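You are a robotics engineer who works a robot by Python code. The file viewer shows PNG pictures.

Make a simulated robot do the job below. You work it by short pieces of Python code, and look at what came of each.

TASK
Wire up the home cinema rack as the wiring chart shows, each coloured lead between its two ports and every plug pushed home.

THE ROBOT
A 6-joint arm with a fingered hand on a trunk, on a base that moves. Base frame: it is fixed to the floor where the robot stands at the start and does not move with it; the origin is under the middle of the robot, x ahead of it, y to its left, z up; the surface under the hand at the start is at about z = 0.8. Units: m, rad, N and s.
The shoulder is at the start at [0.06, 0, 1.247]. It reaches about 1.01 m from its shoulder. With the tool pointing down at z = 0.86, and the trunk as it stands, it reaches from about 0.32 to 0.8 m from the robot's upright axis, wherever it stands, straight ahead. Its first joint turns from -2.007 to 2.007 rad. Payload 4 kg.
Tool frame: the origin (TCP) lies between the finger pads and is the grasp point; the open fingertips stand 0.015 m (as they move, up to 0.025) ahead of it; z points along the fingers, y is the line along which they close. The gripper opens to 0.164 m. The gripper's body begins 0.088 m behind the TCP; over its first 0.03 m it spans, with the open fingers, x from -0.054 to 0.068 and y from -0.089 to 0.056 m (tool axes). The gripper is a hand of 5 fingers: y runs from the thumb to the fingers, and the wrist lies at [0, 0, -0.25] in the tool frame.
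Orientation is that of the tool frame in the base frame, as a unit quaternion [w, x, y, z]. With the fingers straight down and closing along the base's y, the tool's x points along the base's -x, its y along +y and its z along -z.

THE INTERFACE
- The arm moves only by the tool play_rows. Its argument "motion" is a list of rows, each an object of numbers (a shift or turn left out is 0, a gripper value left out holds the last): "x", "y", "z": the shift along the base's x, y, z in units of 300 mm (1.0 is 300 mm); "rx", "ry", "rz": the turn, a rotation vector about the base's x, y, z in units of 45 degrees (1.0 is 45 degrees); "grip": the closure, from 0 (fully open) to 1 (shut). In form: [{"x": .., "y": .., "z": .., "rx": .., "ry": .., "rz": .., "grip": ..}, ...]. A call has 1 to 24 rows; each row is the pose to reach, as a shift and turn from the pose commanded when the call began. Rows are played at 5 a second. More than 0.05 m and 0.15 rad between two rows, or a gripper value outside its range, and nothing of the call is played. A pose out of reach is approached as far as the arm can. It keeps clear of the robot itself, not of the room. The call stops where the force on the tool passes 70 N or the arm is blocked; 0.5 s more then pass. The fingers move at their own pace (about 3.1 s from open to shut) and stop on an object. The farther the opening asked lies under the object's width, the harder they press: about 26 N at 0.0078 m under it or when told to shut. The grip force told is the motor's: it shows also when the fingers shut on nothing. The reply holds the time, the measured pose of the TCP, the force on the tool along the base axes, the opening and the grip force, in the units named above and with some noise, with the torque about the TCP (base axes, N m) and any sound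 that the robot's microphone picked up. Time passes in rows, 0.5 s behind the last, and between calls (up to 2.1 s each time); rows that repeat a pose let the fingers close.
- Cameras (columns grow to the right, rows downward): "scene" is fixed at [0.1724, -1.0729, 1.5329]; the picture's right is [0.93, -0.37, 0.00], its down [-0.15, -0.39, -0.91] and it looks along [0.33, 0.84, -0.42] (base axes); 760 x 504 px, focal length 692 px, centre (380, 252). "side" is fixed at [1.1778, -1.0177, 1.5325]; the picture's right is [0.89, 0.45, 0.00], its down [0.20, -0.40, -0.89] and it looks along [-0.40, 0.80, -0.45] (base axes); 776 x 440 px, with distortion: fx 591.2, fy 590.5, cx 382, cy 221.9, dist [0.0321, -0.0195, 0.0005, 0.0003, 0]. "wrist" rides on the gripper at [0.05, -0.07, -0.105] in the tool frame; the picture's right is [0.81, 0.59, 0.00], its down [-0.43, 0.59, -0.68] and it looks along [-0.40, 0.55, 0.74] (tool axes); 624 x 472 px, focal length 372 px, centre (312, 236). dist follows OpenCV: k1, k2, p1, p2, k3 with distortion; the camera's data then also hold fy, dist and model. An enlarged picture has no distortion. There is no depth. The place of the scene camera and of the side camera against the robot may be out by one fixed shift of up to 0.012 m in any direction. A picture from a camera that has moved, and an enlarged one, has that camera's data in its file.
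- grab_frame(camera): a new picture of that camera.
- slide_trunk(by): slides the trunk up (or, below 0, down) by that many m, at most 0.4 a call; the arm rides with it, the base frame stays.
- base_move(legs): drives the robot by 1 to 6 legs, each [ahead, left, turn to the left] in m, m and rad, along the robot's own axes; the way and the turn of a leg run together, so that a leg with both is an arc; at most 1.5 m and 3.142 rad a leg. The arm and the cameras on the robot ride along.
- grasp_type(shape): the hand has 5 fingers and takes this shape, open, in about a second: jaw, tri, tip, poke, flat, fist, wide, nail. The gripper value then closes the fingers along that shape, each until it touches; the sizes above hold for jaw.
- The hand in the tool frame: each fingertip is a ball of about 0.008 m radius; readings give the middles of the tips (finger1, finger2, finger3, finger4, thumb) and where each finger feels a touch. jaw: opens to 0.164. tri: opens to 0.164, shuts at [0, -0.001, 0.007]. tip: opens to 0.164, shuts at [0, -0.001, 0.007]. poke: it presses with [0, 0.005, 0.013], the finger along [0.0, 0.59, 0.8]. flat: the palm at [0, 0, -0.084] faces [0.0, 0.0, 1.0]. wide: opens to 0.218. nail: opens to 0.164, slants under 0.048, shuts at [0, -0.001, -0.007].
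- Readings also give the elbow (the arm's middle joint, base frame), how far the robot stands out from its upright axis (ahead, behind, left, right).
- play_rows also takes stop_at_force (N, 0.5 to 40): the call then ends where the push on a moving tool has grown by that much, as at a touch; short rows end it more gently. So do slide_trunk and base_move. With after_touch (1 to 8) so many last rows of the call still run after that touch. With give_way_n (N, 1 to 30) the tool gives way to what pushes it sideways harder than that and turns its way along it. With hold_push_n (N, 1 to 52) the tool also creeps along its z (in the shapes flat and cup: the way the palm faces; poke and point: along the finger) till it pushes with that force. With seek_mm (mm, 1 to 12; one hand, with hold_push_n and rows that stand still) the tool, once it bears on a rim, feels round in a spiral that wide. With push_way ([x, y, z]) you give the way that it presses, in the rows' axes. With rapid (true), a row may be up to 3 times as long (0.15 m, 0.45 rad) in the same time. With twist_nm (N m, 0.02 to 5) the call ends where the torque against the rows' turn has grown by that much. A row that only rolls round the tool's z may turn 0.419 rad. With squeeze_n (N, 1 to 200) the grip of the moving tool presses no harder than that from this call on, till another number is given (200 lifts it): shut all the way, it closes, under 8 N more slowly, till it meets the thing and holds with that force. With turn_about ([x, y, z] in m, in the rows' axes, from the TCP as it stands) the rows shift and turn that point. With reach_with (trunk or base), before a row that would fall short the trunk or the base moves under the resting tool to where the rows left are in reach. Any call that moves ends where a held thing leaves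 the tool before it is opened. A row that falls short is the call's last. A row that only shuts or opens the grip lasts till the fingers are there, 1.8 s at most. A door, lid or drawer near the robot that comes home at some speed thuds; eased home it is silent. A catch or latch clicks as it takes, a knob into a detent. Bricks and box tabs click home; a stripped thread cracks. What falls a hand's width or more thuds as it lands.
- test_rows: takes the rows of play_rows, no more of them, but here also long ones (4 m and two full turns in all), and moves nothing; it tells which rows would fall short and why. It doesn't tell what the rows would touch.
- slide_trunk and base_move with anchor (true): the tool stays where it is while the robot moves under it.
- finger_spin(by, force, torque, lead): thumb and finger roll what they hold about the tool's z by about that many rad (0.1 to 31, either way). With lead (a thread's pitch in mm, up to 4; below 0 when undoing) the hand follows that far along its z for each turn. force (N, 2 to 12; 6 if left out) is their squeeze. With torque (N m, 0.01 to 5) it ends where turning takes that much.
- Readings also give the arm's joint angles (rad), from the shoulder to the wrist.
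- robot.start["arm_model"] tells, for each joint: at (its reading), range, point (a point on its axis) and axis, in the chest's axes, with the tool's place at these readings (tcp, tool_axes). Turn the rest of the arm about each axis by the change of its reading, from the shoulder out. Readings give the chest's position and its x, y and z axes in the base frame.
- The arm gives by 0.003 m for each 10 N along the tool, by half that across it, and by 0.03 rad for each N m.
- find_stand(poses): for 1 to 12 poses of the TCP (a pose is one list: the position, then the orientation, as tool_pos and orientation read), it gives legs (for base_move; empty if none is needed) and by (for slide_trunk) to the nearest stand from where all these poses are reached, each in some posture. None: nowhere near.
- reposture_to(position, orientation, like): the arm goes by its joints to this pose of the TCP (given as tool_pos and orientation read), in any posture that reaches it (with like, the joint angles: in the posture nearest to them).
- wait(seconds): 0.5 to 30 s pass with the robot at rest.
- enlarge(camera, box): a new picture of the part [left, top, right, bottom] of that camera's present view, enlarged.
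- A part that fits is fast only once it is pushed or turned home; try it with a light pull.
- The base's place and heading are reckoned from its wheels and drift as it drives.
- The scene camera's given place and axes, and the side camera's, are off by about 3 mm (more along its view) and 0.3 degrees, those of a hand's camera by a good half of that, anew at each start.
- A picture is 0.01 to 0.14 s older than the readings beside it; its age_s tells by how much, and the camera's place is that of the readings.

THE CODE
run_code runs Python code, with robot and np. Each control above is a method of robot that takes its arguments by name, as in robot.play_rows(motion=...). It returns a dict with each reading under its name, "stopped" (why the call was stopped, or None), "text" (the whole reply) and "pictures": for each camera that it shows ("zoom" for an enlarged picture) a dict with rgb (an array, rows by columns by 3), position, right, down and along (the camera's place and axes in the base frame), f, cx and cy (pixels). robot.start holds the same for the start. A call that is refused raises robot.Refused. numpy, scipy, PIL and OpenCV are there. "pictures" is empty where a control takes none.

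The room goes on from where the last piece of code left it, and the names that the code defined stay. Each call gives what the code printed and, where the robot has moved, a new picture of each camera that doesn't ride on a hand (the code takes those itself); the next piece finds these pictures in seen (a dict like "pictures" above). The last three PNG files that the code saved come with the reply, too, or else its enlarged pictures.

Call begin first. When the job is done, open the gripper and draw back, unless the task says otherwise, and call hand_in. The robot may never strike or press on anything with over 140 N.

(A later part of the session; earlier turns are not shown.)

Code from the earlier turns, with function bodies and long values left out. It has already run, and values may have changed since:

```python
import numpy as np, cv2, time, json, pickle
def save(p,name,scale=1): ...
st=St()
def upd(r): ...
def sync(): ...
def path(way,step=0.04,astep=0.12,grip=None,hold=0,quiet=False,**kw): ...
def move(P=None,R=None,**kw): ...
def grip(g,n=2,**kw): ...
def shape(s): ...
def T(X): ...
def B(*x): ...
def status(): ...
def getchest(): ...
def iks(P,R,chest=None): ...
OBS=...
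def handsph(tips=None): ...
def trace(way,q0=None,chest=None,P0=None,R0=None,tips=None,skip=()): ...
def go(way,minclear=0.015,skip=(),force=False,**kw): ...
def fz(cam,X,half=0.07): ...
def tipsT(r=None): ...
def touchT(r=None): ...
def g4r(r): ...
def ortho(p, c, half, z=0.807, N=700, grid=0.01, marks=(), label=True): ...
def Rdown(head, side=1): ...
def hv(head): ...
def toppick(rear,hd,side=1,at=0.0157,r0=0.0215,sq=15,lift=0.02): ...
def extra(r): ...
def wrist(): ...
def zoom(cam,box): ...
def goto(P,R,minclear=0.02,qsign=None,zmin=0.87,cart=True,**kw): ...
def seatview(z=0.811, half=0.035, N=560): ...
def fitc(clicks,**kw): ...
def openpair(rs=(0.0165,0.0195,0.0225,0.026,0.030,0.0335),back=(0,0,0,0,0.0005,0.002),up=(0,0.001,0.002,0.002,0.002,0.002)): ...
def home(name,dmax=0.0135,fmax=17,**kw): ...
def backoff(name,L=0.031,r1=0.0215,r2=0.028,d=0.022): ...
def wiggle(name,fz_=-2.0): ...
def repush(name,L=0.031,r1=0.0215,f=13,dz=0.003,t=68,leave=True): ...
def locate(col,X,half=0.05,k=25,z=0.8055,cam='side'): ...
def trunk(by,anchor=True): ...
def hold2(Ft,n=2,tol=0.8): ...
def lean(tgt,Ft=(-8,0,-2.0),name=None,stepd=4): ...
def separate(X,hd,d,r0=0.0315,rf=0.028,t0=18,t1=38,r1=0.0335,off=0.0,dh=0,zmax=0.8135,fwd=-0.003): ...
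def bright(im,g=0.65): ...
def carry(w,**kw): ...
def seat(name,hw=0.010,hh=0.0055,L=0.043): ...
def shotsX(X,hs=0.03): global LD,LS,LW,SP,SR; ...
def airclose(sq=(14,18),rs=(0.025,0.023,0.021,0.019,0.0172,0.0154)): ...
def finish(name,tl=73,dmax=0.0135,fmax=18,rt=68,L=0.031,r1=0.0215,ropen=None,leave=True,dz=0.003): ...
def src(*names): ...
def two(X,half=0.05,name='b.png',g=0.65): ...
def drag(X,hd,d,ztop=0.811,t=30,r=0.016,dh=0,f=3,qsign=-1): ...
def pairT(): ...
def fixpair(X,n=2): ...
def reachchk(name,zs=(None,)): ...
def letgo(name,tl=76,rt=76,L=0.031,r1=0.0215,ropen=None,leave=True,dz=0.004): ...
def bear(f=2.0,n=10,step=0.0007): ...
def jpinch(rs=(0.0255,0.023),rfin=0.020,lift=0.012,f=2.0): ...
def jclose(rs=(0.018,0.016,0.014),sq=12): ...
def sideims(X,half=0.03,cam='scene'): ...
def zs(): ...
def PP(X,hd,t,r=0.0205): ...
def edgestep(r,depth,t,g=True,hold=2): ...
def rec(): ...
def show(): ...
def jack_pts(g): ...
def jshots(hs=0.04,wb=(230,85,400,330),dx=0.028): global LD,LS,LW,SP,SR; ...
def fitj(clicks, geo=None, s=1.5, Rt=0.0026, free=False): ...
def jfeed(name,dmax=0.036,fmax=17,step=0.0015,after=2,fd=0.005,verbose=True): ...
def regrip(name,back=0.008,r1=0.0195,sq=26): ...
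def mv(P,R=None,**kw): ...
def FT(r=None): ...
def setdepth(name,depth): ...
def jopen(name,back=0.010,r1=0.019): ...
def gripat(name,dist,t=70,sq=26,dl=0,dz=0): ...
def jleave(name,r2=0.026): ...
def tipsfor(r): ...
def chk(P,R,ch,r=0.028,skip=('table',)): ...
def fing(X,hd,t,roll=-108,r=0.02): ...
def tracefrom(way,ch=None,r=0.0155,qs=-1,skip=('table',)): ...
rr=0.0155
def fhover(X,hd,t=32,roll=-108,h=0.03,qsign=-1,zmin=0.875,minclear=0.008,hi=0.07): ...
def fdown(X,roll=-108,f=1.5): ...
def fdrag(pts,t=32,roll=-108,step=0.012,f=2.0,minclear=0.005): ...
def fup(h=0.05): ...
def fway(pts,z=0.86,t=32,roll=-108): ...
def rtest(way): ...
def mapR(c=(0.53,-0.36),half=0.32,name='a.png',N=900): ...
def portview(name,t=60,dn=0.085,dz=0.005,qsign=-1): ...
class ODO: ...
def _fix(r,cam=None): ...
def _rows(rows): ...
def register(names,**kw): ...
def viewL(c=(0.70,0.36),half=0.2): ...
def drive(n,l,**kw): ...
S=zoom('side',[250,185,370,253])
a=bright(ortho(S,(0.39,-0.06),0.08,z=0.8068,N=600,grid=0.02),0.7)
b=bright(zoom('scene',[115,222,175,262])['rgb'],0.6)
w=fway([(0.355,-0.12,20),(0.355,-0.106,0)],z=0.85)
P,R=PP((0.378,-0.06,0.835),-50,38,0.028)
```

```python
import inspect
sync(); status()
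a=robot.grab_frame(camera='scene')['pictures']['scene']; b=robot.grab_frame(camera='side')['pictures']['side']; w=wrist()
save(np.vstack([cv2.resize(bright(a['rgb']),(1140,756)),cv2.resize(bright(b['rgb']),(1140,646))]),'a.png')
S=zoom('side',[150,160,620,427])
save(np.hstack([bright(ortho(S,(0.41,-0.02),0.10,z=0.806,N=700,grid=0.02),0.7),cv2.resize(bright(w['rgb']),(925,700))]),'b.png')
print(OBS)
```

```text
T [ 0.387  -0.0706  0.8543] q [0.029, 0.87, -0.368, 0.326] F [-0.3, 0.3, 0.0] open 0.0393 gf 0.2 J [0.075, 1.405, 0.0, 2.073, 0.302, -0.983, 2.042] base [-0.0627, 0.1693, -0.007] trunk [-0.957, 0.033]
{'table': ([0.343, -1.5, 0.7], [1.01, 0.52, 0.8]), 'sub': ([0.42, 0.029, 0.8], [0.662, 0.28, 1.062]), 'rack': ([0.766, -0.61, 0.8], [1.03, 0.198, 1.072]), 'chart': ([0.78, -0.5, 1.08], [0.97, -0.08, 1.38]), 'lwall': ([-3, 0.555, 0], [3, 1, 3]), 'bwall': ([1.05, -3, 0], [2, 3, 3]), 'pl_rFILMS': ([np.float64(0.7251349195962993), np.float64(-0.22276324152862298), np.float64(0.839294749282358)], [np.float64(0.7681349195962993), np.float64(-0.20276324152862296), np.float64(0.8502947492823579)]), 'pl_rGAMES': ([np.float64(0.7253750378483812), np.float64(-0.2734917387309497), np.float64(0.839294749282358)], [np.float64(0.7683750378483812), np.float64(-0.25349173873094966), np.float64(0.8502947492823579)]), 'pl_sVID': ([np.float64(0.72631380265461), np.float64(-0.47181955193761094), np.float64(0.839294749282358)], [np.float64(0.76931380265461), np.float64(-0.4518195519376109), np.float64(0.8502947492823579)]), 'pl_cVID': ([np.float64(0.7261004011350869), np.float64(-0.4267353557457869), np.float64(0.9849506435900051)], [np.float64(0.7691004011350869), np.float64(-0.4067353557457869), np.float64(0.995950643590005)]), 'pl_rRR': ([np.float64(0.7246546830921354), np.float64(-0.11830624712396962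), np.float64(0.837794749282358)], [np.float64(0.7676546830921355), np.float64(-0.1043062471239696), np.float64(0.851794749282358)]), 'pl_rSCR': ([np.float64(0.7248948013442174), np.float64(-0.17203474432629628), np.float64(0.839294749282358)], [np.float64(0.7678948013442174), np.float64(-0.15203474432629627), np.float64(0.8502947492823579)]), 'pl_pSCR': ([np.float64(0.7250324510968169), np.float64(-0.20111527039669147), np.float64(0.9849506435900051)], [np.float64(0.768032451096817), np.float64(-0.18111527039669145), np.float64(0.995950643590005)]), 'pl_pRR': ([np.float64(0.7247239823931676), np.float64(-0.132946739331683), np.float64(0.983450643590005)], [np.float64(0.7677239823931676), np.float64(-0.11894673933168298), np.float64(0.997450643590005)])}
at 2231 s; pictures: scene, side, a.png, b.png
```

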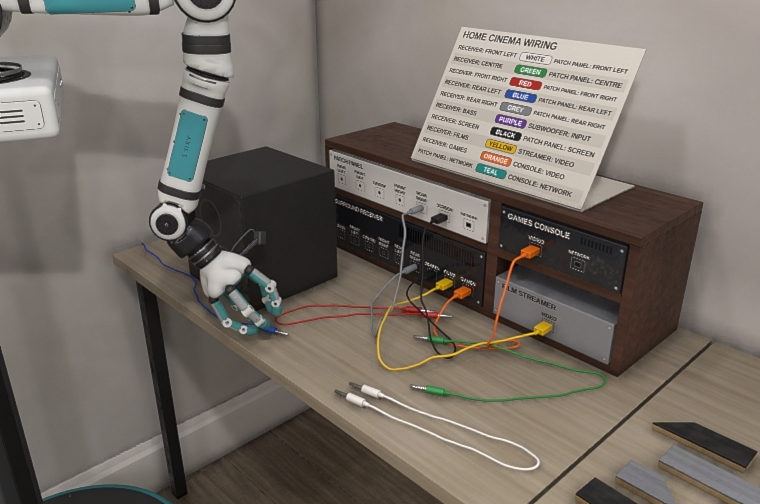

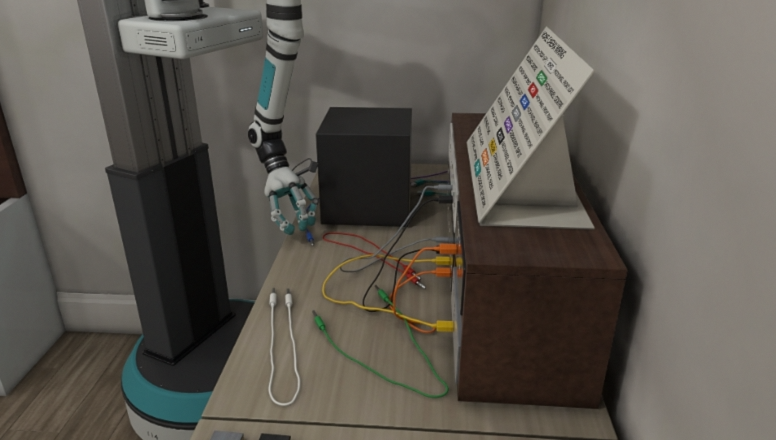

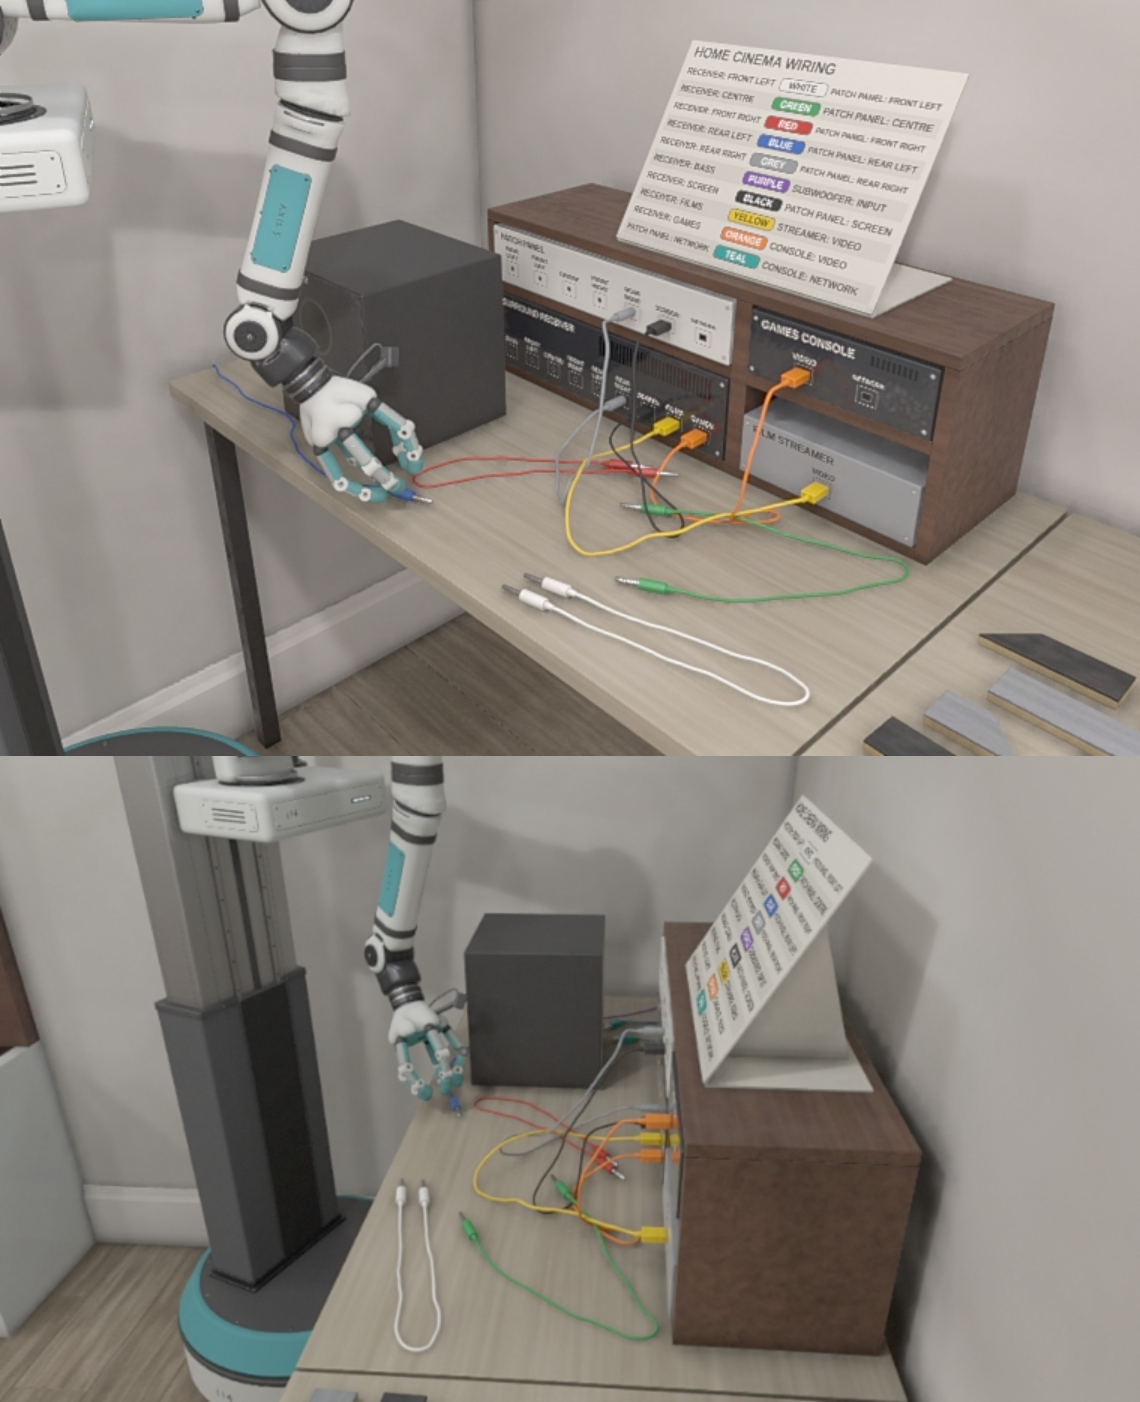

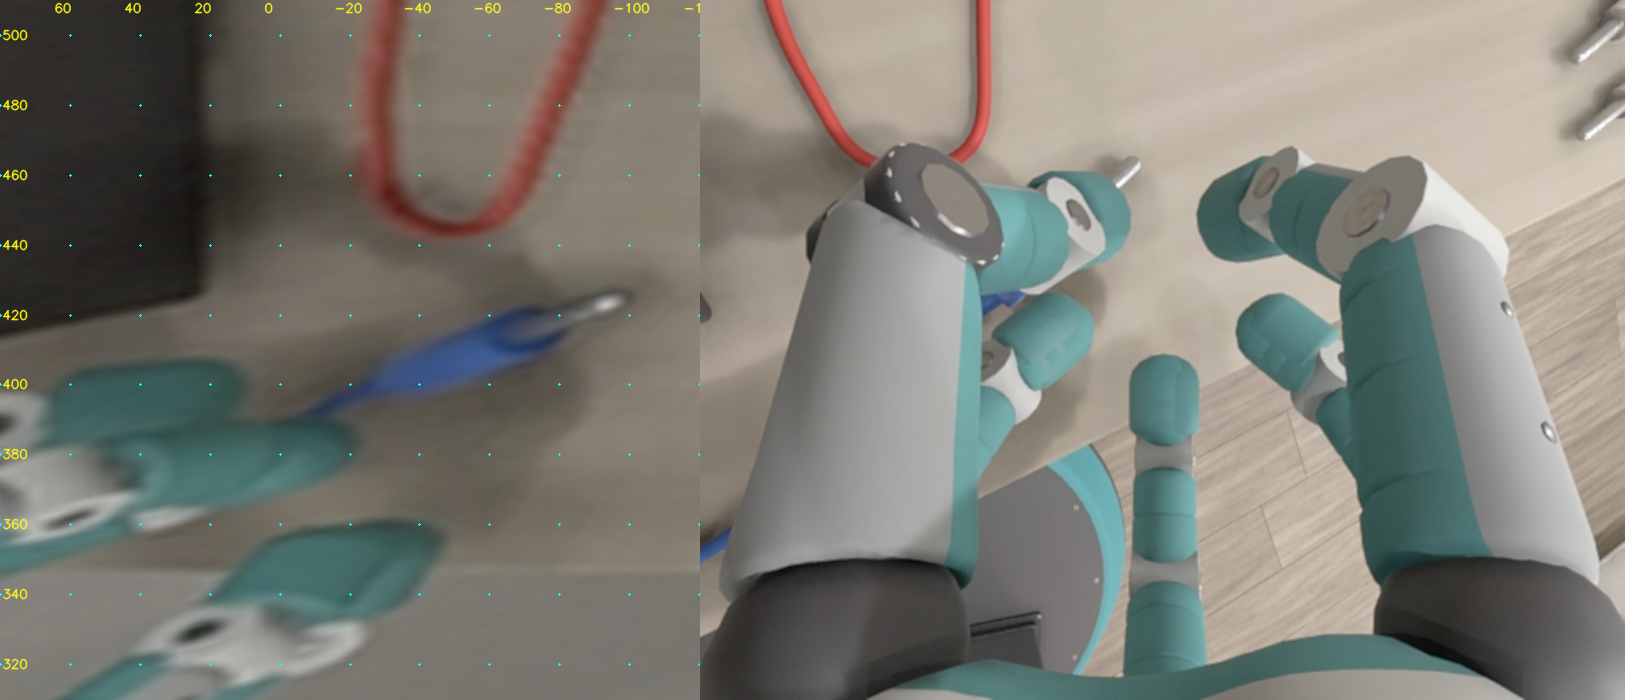

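```python
sync()
go([(st.P+B(-0.02,-0.05,0.06),st.R)],minclear=0.002,skip=('table',),step=0.01)
go([(st.P+B(0.0,-0.08,0.06),st.R)],minclear=0.01,step=0.02)
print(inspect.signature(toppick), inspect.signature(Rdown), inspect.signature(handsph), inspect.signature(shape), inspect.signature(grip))
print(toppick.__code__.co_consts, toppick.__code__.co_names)
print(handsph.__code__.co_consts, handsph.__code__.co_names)
shape('nail'); print(np.round(st.r['fingertips'],4), st.r['opening'])
print(Rdown(0).round(2), T(Rdown(0)[:,0]).round(2), T(Rdown(0)[:,1]).round(2))
```

```text
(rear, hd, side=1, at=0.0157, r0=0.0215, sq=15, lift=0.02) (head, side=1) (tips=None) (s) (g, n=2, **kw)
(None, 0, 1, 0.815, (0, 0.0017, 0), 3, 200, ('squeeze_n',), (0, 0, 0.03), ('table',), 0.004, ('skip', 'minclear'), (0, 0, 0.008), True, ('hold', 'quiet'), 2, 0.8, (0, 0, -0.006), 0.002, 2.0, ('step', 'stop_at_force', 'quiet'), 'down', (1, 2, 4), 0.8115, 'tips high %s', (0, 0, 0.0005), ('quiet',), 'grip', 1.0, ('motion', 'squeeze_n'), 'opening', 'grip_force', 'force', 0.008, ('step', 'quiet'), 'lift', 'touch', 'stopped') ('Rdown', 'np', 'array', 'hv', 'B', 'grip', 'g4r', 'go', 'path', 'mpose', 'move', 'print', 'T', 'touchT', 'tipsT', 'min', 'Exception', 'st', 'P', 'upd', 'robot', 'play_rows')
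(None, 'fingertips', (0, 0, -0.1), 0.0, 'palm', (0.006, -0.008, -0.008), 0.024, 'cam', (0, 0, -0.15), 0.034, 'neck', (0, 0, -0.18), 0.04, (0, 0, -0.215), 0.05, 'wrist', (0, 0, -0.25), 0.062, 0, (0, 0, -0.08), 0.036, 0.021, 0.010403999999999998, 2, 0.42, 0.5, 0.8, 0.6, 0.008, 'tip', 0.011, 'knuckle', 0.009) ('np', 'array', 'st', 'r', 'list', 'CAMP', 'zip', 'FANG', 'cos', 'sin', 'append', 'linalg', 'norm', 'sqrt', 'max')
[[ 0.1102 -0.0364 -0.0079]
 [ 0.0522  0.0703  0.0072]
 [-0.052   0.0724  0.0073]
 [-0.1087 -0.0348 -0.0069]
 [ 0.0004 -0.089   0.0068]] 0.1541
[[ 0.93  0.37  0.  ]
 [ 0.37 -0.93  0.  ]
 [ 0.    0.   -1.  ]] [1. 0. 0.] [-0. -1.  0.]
at 2236 s; pictures: scene, side
```

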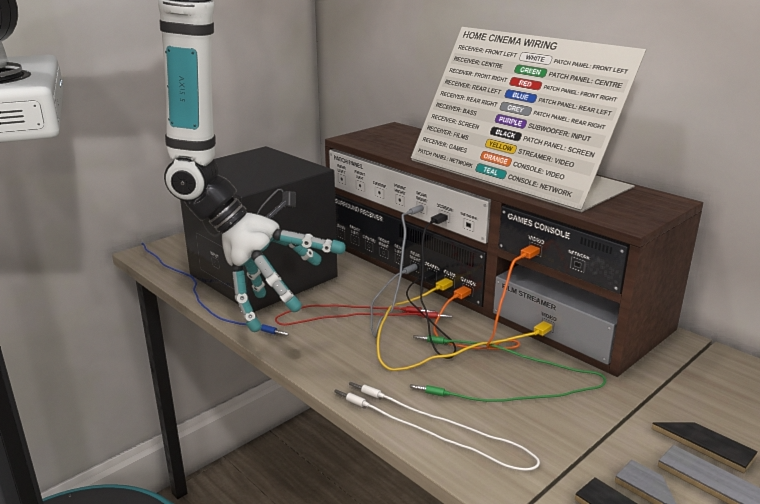

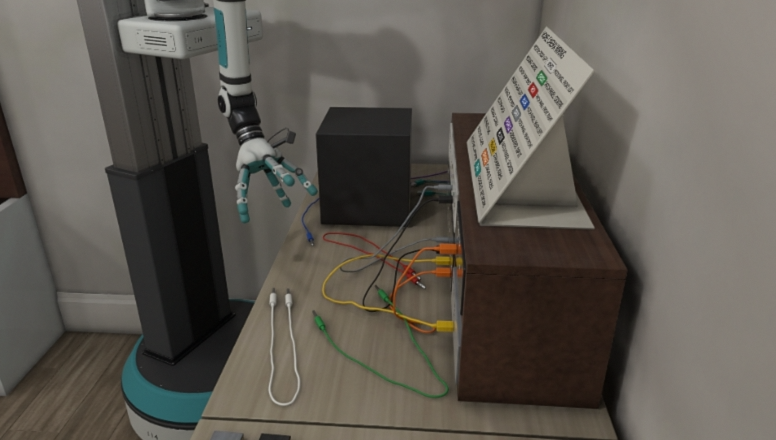

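```python
for g in (0.6,0.8,0.87):
    r=upd(robot.play_rows(motion=[{'grip':g}]*3,squeeze_n=200)); print(g,r['opening'],np.round(st.r['fingertips'],4).tolist())
Sc=fz('scene',B(0.41,-0.05,0.806),0.08); Sd=fz('side',B(0.41,-0.05,0.806),0.08)
save(np.hstack([bright(ortho(Sc,(0.41,-0.05),0.07,z=0.8068,N=700,grid=0.01),0.7),bright(ortho(Sd,(0.41,-0.05),0.07,z=0.8068,N=700,grid=0.01),0.7)]),'a.png')
print(st.r['joint angles'])
```

```text
0.6 0.0654 [[0.1134, -0.0368, -0.0109], [0.0237, 0.0334, 0.0034], [-0.024, 0.0315, 0.0026], [-0.1127, -0.0361, -0.0103], [-0.0007, -0.0405, 0.0034]]
0.8 0.0328 [[0.1109, -0.0358, -0.0094], [0.014, 0.0197, -0.0075], [-0.0143, 0.0204, -0.0079], [-0.1127, -0.0377, -0.0117], [-0.0003, -0.025, -0.008]]
0.87 0.0221 [[0.1109, -0.0358, -0.0094], [0.011, 0.015, -0.0078], [-0.0109, 0.0154, -0.0077], [-0.1127, -0.0377, -0.0117], [0.0002, -0.0196, -0.0082]]
[0.473, 1.019, 0.0, 2.211, 0.012, -0.756, 1.885]
at 2242 s; pictures: scene, side, a.png
```

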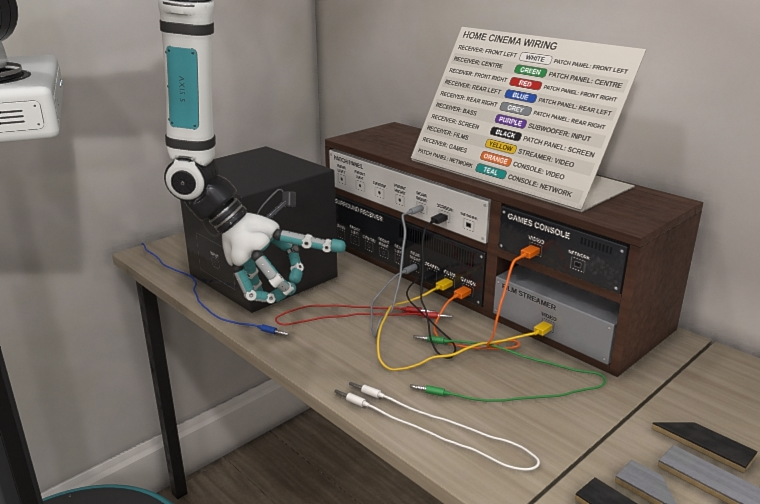

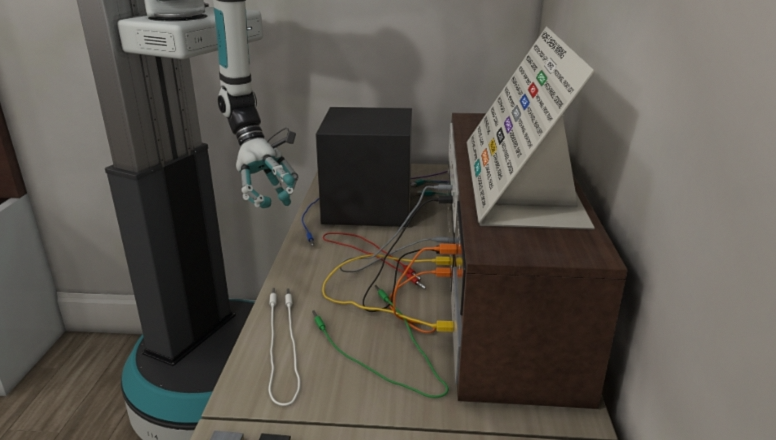

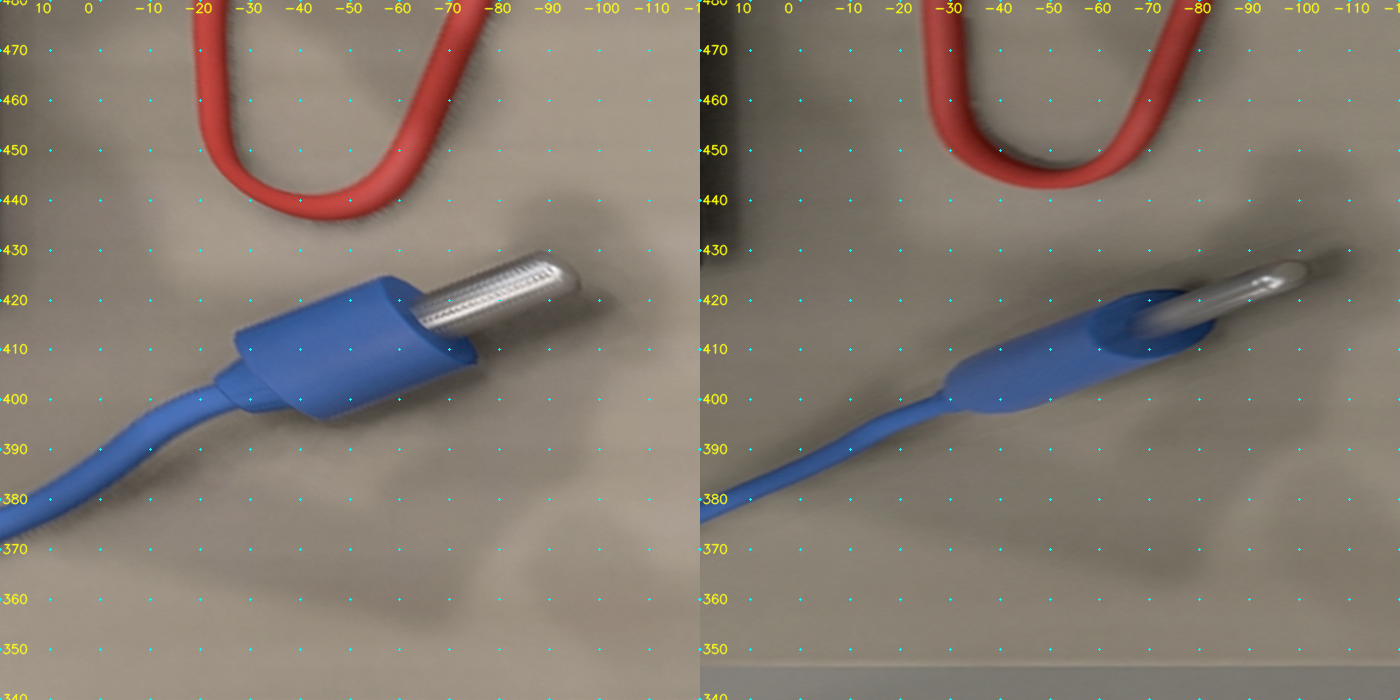

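```python
def nailpose(C,head,z=0.8,lean=None):
    R=Rdown(head)
    return B(C[0],C[1],z)-R@np.array([0,-0.002,0.0]),R
P,R=nailpose((0.410,-0.052),111,0.84)
ch=getchest(st.r) if 'r' in inspect.signature(getchest).parameters else getchest()
print([(m,np.round(q,2)) for m,q in iks(P,R,ch)])
P2,R2=nailpose((0.410,-0.052),-69,0.84); print([(m,np.round(q,2)) for m,q in iks(P2,R2,ch)])
print(trace([(P+B(-0.02,-0.06,0.05),R),(P,R)]))
```

```text
[(0.77, array([ 0.15,  1.28,  0.  ,  1.79, -0.02,  0.07, -0.88])), (-0.25, array([ 0.15,  1.28,  0.  ,  1.79,  3.12, -0.07,  2.26]))]
[(0.74, array([ 0.16,  1.28,  0.  ,  1.8 , -0.03,  0.06,  2.26])), (-0.25, array([ 0.16,  1.28,  0.  ,  1.8 ,  3.11, -0.06, -0.88]))]
{'q': array([ 0.15,  1.28,  0.  ,  1.79, -3.17, -0.07,  2.26]), 'margin': -0.3, 'maxstep': 0.14, 'err': 0.0, 'clear': {'table': (0.04, 'tip'), 'sub': (0.02, 'knuckle')}}
at 2242 s; pictures: none, as the robot has not moved
```

```python
Ph=P+B(-0.03,-0.06,0.07)
goto(Ph,R,qsign=1,minclear=0.015,zmin=0.87)
print(st.r['joint angles'])
go([(P+[0,0,0.02],R),(P,R)],minclear=0.008,step=0.015,hold=2)
print(st.r['joint angles'],tipsT().round(4))
w=wrist()
save(np.hstack([bright(ortho(w,(0.41,-0.052),0.05,z=0.8068,N=700,grid=0.01),0.7),cv2.resize(bright(w['rgb']),(925,700))]),'a.png')
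```

```text
[0.312, 1.086, 0.0, 1.918, -0.005, 0.134, -1.065]
[0.155, 1.274, 0.0, 1.803, -0.021, 0.061, -0.888] [[ 0.3368  0.0386  0.8489]
 [ 0.42   -0.0365  0.8478]
 [ 0.4282 -0.0568  0.8478]
 [ 0.415  -0.1708  0.8521]
 [ 0.3915 -0.059   0.8482]]
at 2254 s; pictures: scene, side, a.png
```

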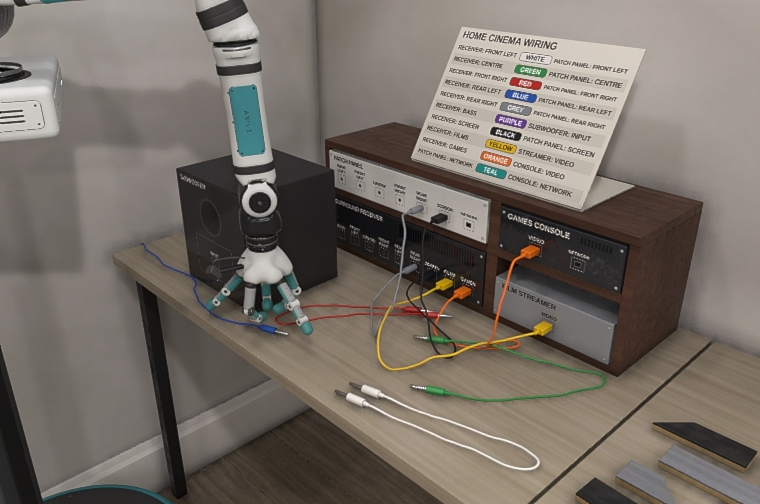

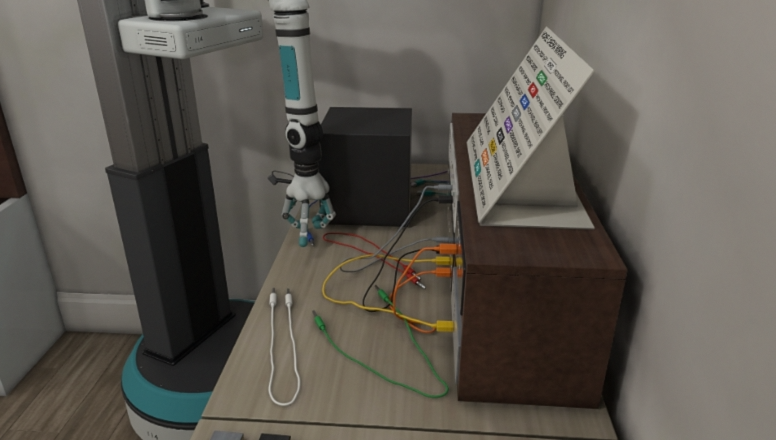

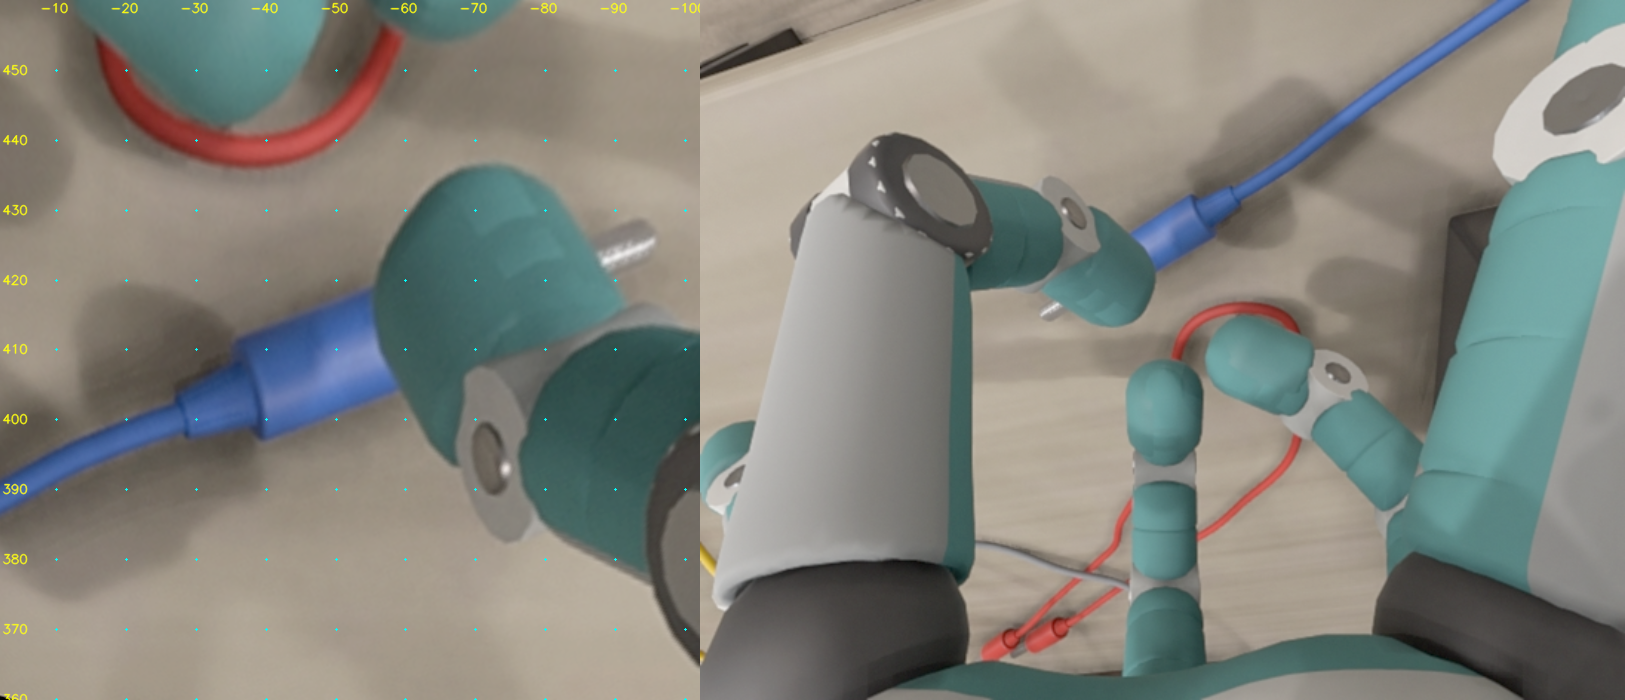

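```python
def nailgrab(sq=5,sq2=15,lift=0.024,zt=0.8125):
    z=tipsT()[[1,2,4],2].min()
    mv(st.P+[0,0,zt+0.002-z],step=0.006)
    F=bear(2.0,14,0.001); print('down',F.round(1),tipsT()[:,2].round(4),touchT())
    if tipsT()[[1,2,4],2].min()>zt: move(st.P+[0,0,0.02]); raise Exception('high')
    r=upd(robot.play_rows(motion=[{'grip':1.0}]*6,squeeze_n=sq,hold_push_n=3)); print(r['opening'],r['grip_force'],FT().round(1),touchT(),r['stopped']); sync()
    r=move(st.P+[0,0,lift],step=0.006,hold=2,quiet=True); print(r['opening'],r['grip_force'],FT().round(1),touchT(),r['stopped'],np.round(st.r['fingertips'],4)[[1,2,4]].tolist())
mv(st.P+B(0.0015,-0.0005,0))
nailgrab()
w=wrist(); two((0.41,-0.052,0.83),0.05); save(cv2.resize(bright(w['rgb']),(925,700)),'a.png')
```

```text
down [0.1 0.3 5.4] [0.8096 0.8085 0.8085 0.8128 0.8087] {2: [0.4221, -0.0374, 0.7998], 3: [0.431, -0.0578, 0.8007], 5: [0.3963, -0.0589, 0.8008]}
0.0134 5.0 [-0.4  0.   4.1] {1: [0.3418, 0.0356, 0.8], 2: [0.4145, -0.0412, 0.809], 3: [0.4197, -0.0576, 0.8093], 4: [0.4171, -0.1644, 0.8006], 5: [0.405, -0.0556, 0.8077]} None
0.0134 5.2 [-0.1 -0.1  0.4] {2: [0.4164, -0.0415, 0.831], 3: [0.422, -0.0574, 0.8309], 5: [0.4065, -0.0544, 0.8301]} None [[0.0083, 0.0121, -0.0082], [-0.0081, 0.0131, -0.0084], [-0.0002, -0.0145, -0.008]]
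at 2266 s; pictures: scene, side, b.png, a.png
```

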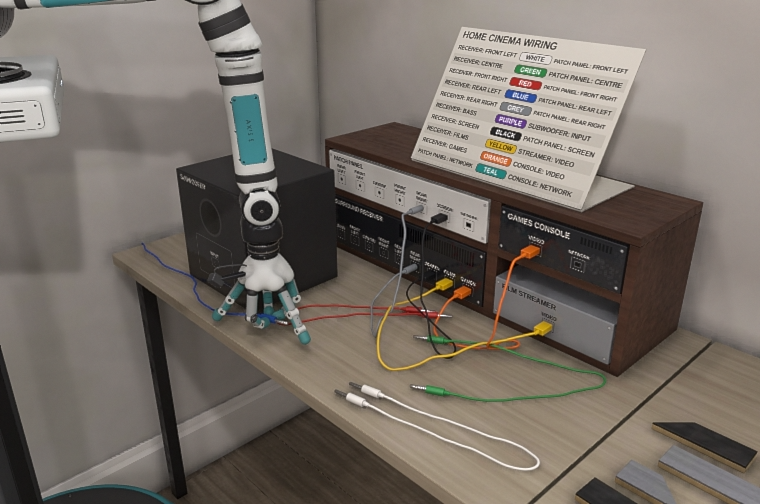

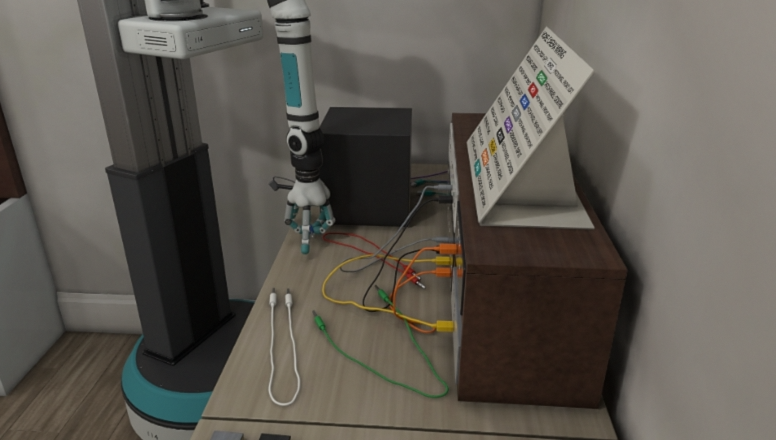

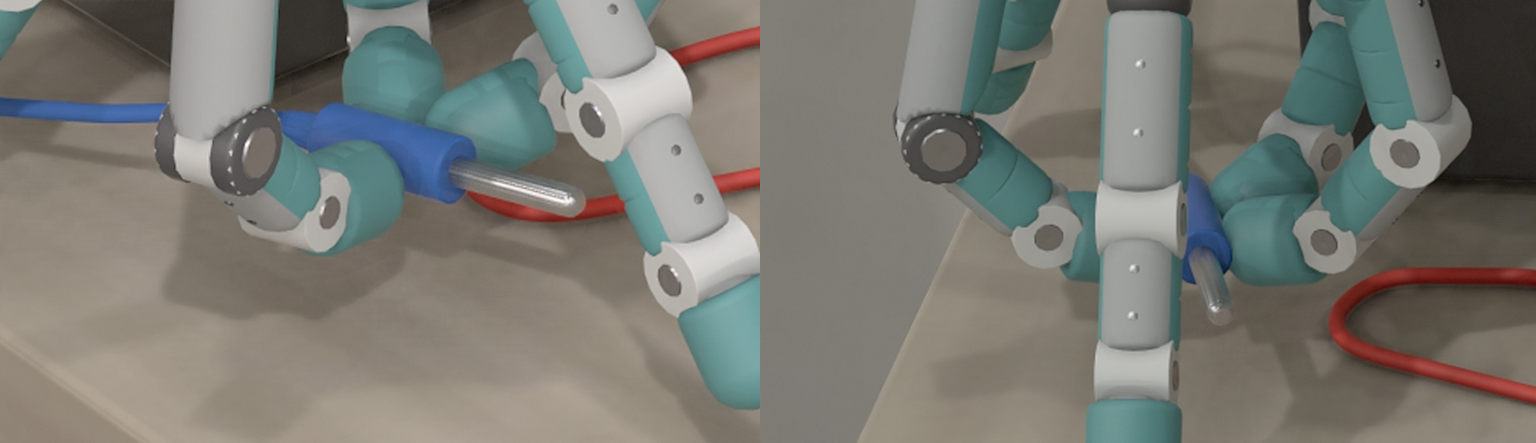

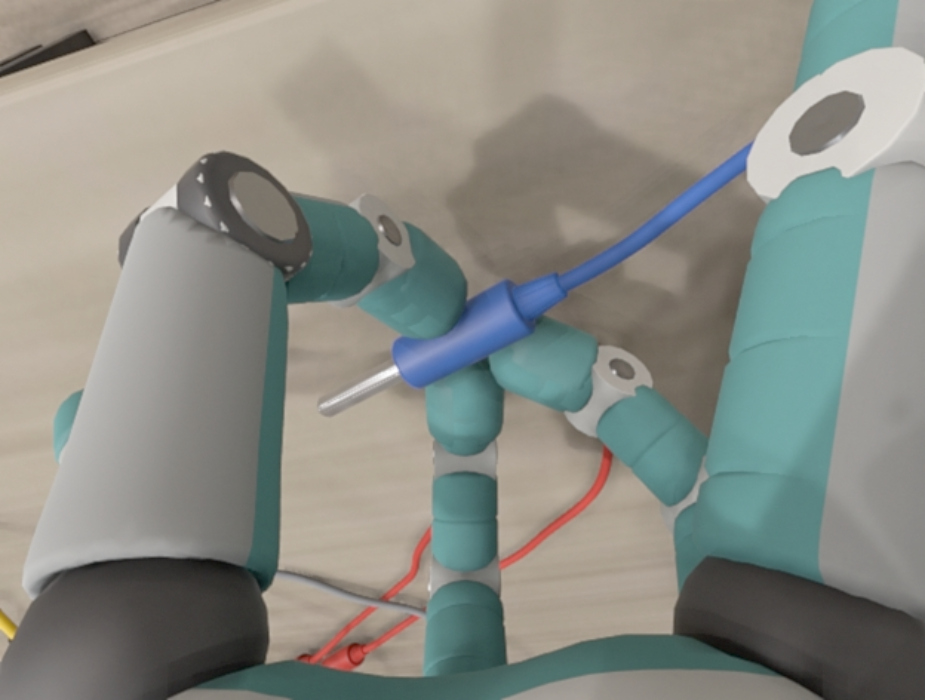

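```python
r=upd(robot.play_rows(motion=[{'grip':1.0}]*2,squeeze_n=9)); print(r['opening'],r['grip_force'],touchT()); sync()
print(T(st.r['chest position']), T(st.r['elbow']), T(st.P))
R=Rdown(105)
way=[(B(0.37,-0.03,0.88),R),(B(0.36,0.0,1.0),R),(B(0.37,0.05,1.1),R),(B(0.40,0.10,1.18),R),(B(0.42,0.17,1.26),R),(B(0.42,0.25,1.32),R)]
for i in range(1,len(way)+1): print(i,trace(way[:i]))
print(rtest(way))
```

```text
0.0132 8.6 {2: [0.4168, -0.0417, 0.8306], 3: [0.4207, -0.0574, 0.8307], 5: [0.4068, -0.0543, 0.8319]}
[0.0011 0.1861 1.4257] [ 0.3554 -0.0205  1.4735] [ 0.4139 -0.0514  0.8231]
1 {'q': array([ 0.16,  1.15,  0.  ,  2.01,  0.06, -0.02, -0.87]), 'margin': 0.55, 'maxstep': 0.51, 'err': 0.0003, 'clear': {'table': (0.027, 'tip'), 'sub': (0.01, 'knuckle')}}
2 {'q': array([ 0.1 ,  0.78,  0.  ,  2.29, -0.02,  0.08, -0.73]), 'margin': 0.28, 'maxstep': 0.51, 'err': 0.0003, 'clear': {'table': (0.027, 'tip'), 'sub': (0.008, 'knuckle')}}
3 {'q': array([-0.05,  0.44,  0.  ,  2.42, -0.01,  0.28, -0.6 ]), 'margin': 0.14, 'maxstep': 0.51, 'err': 0.0003, 'clear': {'table': (0.027, 'tip'), 'sub': (0.008, 'knuckle')}}
4 {'q': array([-0.21,  0.22,  0.  ,  2.4 , -0.  ,  0.52, -0.44]), 'margin': 0.14, 'maxstep': 0.51, 'err': 0.0003, 'clear': {'table': (0.027, 'tip'), 'sub': (0.008, 'knuckle')}}
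5 {'q': array([-0.41,  0.05,  0.  ,  2.33, -0.  ,  0.76, -0.24]), 'margin': 0.14, 'maxstep': 0.51, 'err': 0.0003, 'clear': {'table': (0.027, 'tip'), 'sub': (0.008, 'knuckle')}}
6 {'q': array([-0.63, -0.03,  0.  ,  2.24, -0.  ,  0.93, -0.02]), 'margin': 0.14, 'maxstep': 0.51, 'err': 0.0003, 'clear': {'table': (0.027, 'tip'), 'sub': (0.008, 'knuckle')}}
every row is in reach
fingertips at the last pose, as now bent (base frame): [[0.209, 0.447, 1.321], [0.299, 0.4, 1.329], [0.309, 0.388, 1.329], [0.327, 0.293, 1.318], [0.284, 0.379, 1.329]]
at 2267 s; pictures: scene, side
```

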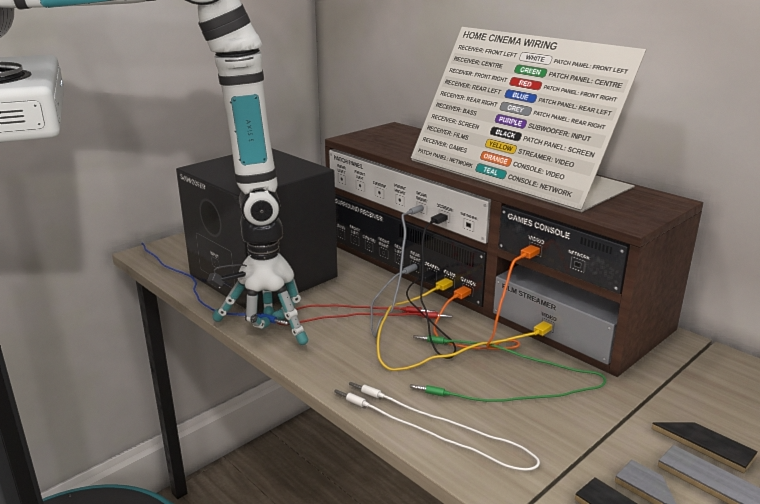

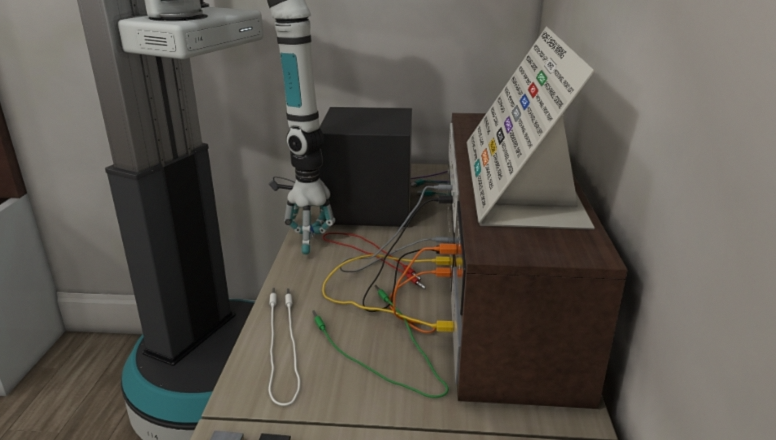

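```python
from scipy.spatial.transform import Rotation as Rot
def leanR(R,deg,dirn):
    # tip the tool's z toward table heading dirn by deg
    ax=np.cross([0,0,-1.],B(hv(dirn))); return Rot.from_rotvec(ax/np.linalg.norm(ax)*np.radians(deg)).as_matrix()@R
R=leanR(Rdown(105),8,160)
way=[(B(0.385,-0.045,0.88),R),(B(0.36,-0.02,1.0),R),(B(0.36,0.03,1.1),R),(B(0.385,0.10,1.19),R)]
print(trace(way))
for w_ in way:
    r=path([w_],step=0.012,hold=2,quiet=True,stop_at_force=3); print(T(st.P).round(3),FT().round(1),list(touchT()),r['stopped'],extra(r))
    if r['stopped']: break
two((0.39,0.3,0.95),0.33)
```

```text
{'q': array([-0.19,  0.24,  0.  ,  2.34,  0.03,  0.7 , -0.49]), 'margin': 0.22, 'maxstep': 0.11, 'err': 0.0, 'clear': {'table': (0.026, 'tip'), 'sub': (0.009, 'knuckle')}}
[ 0.385 -0.045  0.88 ] [0.3 0.6 0.1] [2, 3, 5] None []
[ 0.36 -0.02  1.  ] [ 0.1  0.  -0.3] [2, 3, 5] None []
[0.36 0.03 1.1 ] [ 0.  -0.  -0.1] [2, 3, 5] None []
[0.385 0.1   1.19 ] [-0.1  0.2  0.1] [2, 3, 5] None []
at 2287 s; pictures: scene, side, b.png
```

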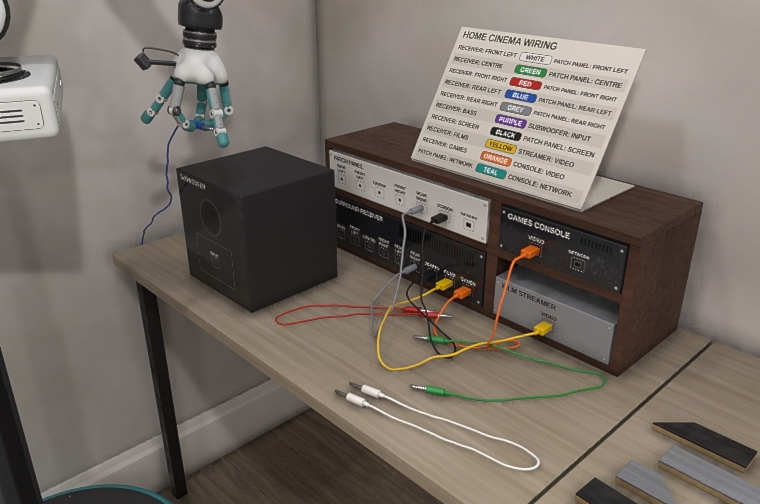

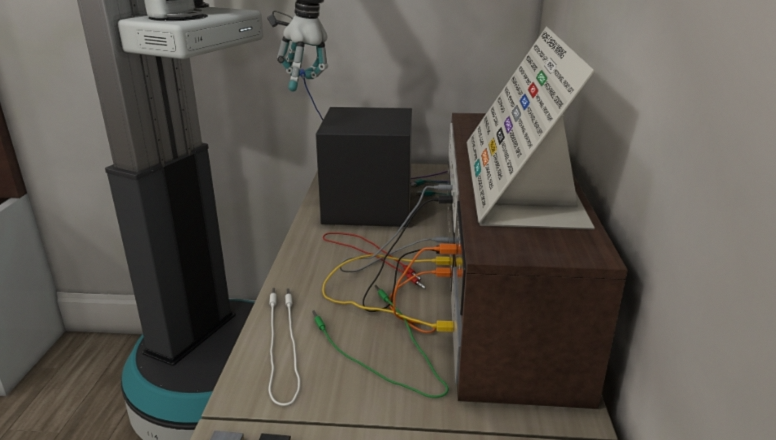

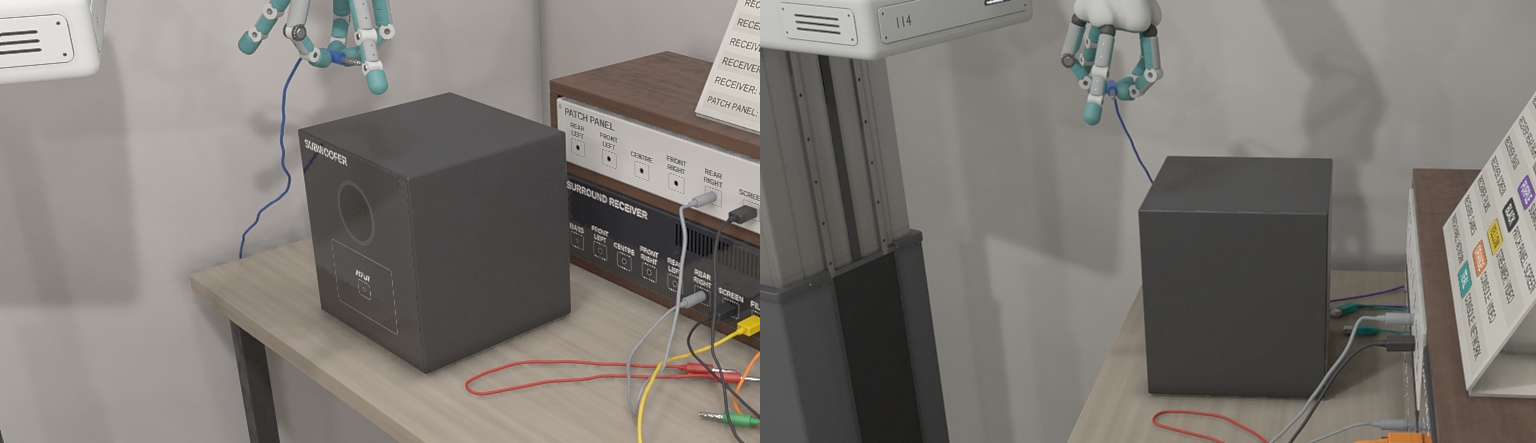

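```python
way=[(B(0.41,0.17,1.28),R),(B(0.41,0.19,1.35),R),(B(0.41,0.19,1.41),R)]
print(trace(way)); print(rtest(way)[:100])
for w_ in way:
    r=path([w_],step=0.012,hold=2,quiet=True,stop_at_force=3); print(T(st.P).round(3),FT().round(1),list(touchT()),r['stopped'],extra(r))
    if r['stopped']: break
two((0.39,0.4,0.92),0.2)
```

```text
{'q': array([-0.43, -0.1 ,  0.  ,  2.08,  0.05,  1.29, -0.24]), 'margin': 0.12, 'maxstep': 0.05, 'err': 0.0, 'clear': {}}
every row is in reach
fingertips at the last pose, as now bent (base frame): [[0.224, 0.387, 1.421],
[0.41 0.17 1.28] [-0.   0.4 -0.3] [2, 3, 5] None []
[0.41 0.19 1.35] [-0.  -0.4 -0.3] [2, 3, 5] None []
[0.41 0.19 1.41] [-0.3  0.1 -0.3] [2, 3, 5] None []
at 2300 s; pictures: scene, side, b.png
```

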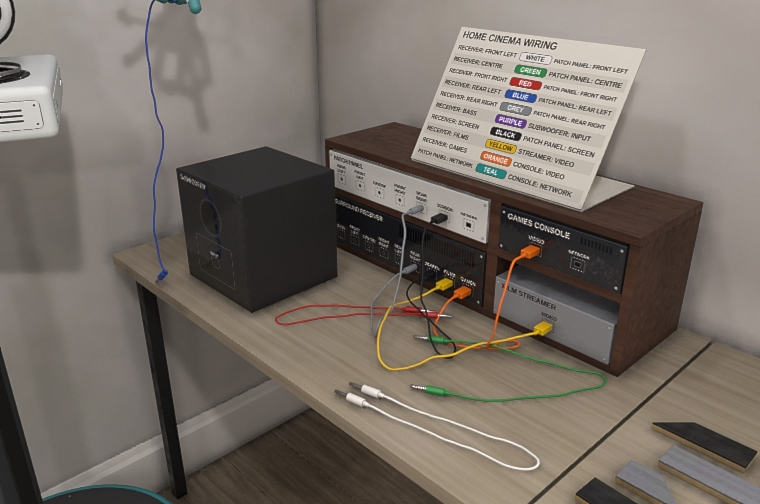

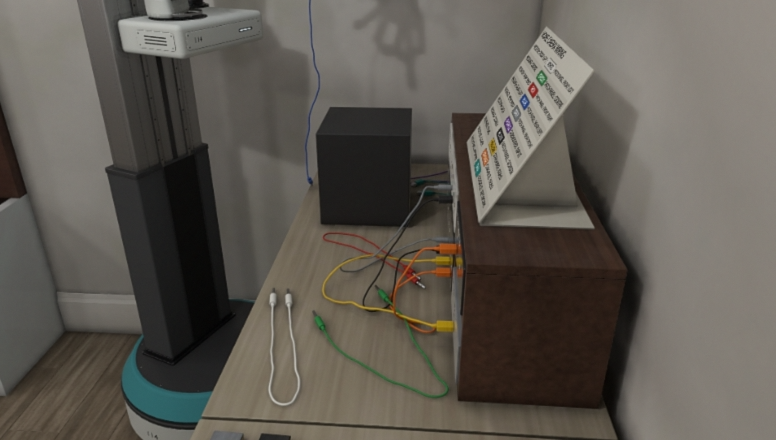

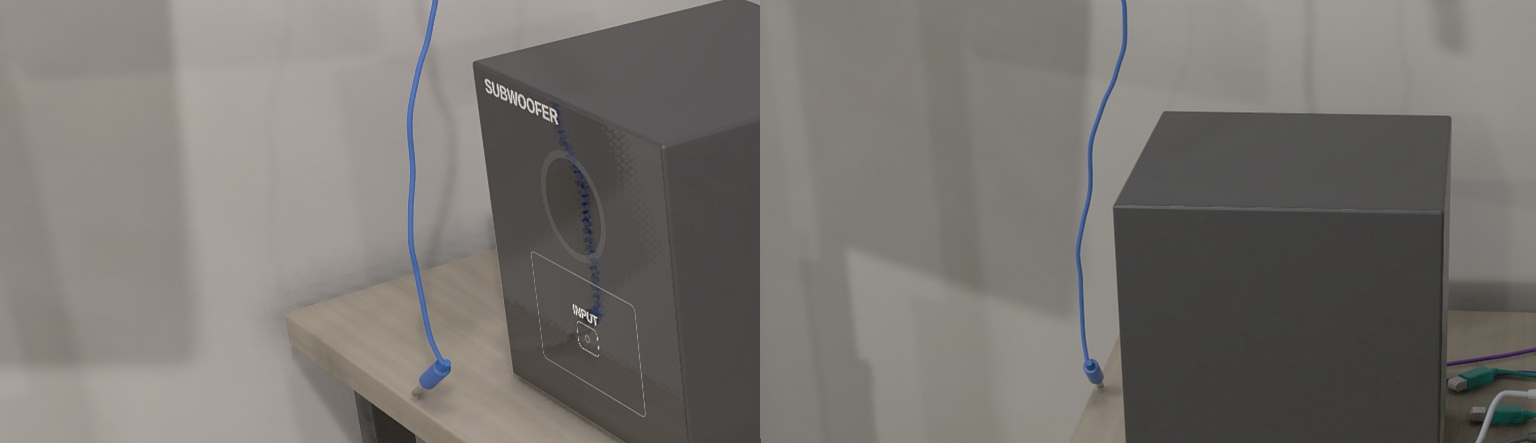

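```python
R0=leanR(Rdown(105),0.01,160)
way=[(B(0.41,0.19,1.45),R0),(B(0.40,0.0,1.45),R0),(B(0.42,-0.15,1.45),R0),(B(0.50,-0.19,1.45),R0)]
for i in range(1,len(way)+1): print(i,trace(way[:i]))
print(rtest(way)[:200])
```

```text
1 {'q': array([-0.47, -0.23,  0.  ,  2.09, -0.  ,  1.28, -0.18]), 'margin': 0.09, 'maxstep': 0.04, 'err': 0.0, 'clear': {}}
2 {'q': array([ 0.05, -0.16,  0.  ,  2.02, -0.  ,  1.27, -0.7 ]), 'margin': 0.08, 'maxstep': 0.05, 'err': 0.0, 'clear': {}}
3 {'q': array([ 0.32,  0.12,  0.  ,  1.73, -0.  ,  1.3 , -0.97]), 'margin': 0.08, 'maxstep': 0.05, 'err': 0.0, 'clear': {}}
4 {'q': array([ 0.28,  0.37,  0.  ,  1.4 , -0.  ,  1.37, -0.93]), 'margin': 0.04, 'maxstep': 0.07, 'err': 0.0, 'clear': {}}
every row is in reach
fingertips at the last pose, as now bent (base frame): [[0.45, 0.069, 1.45], [0.538, 0.022, 1.459], [0.547, 0.009, 1.459], [0.566, -0.085, 1.448], [0.523, 0.001, 1.458]]
at 2302 s; pictures: scene, side
```

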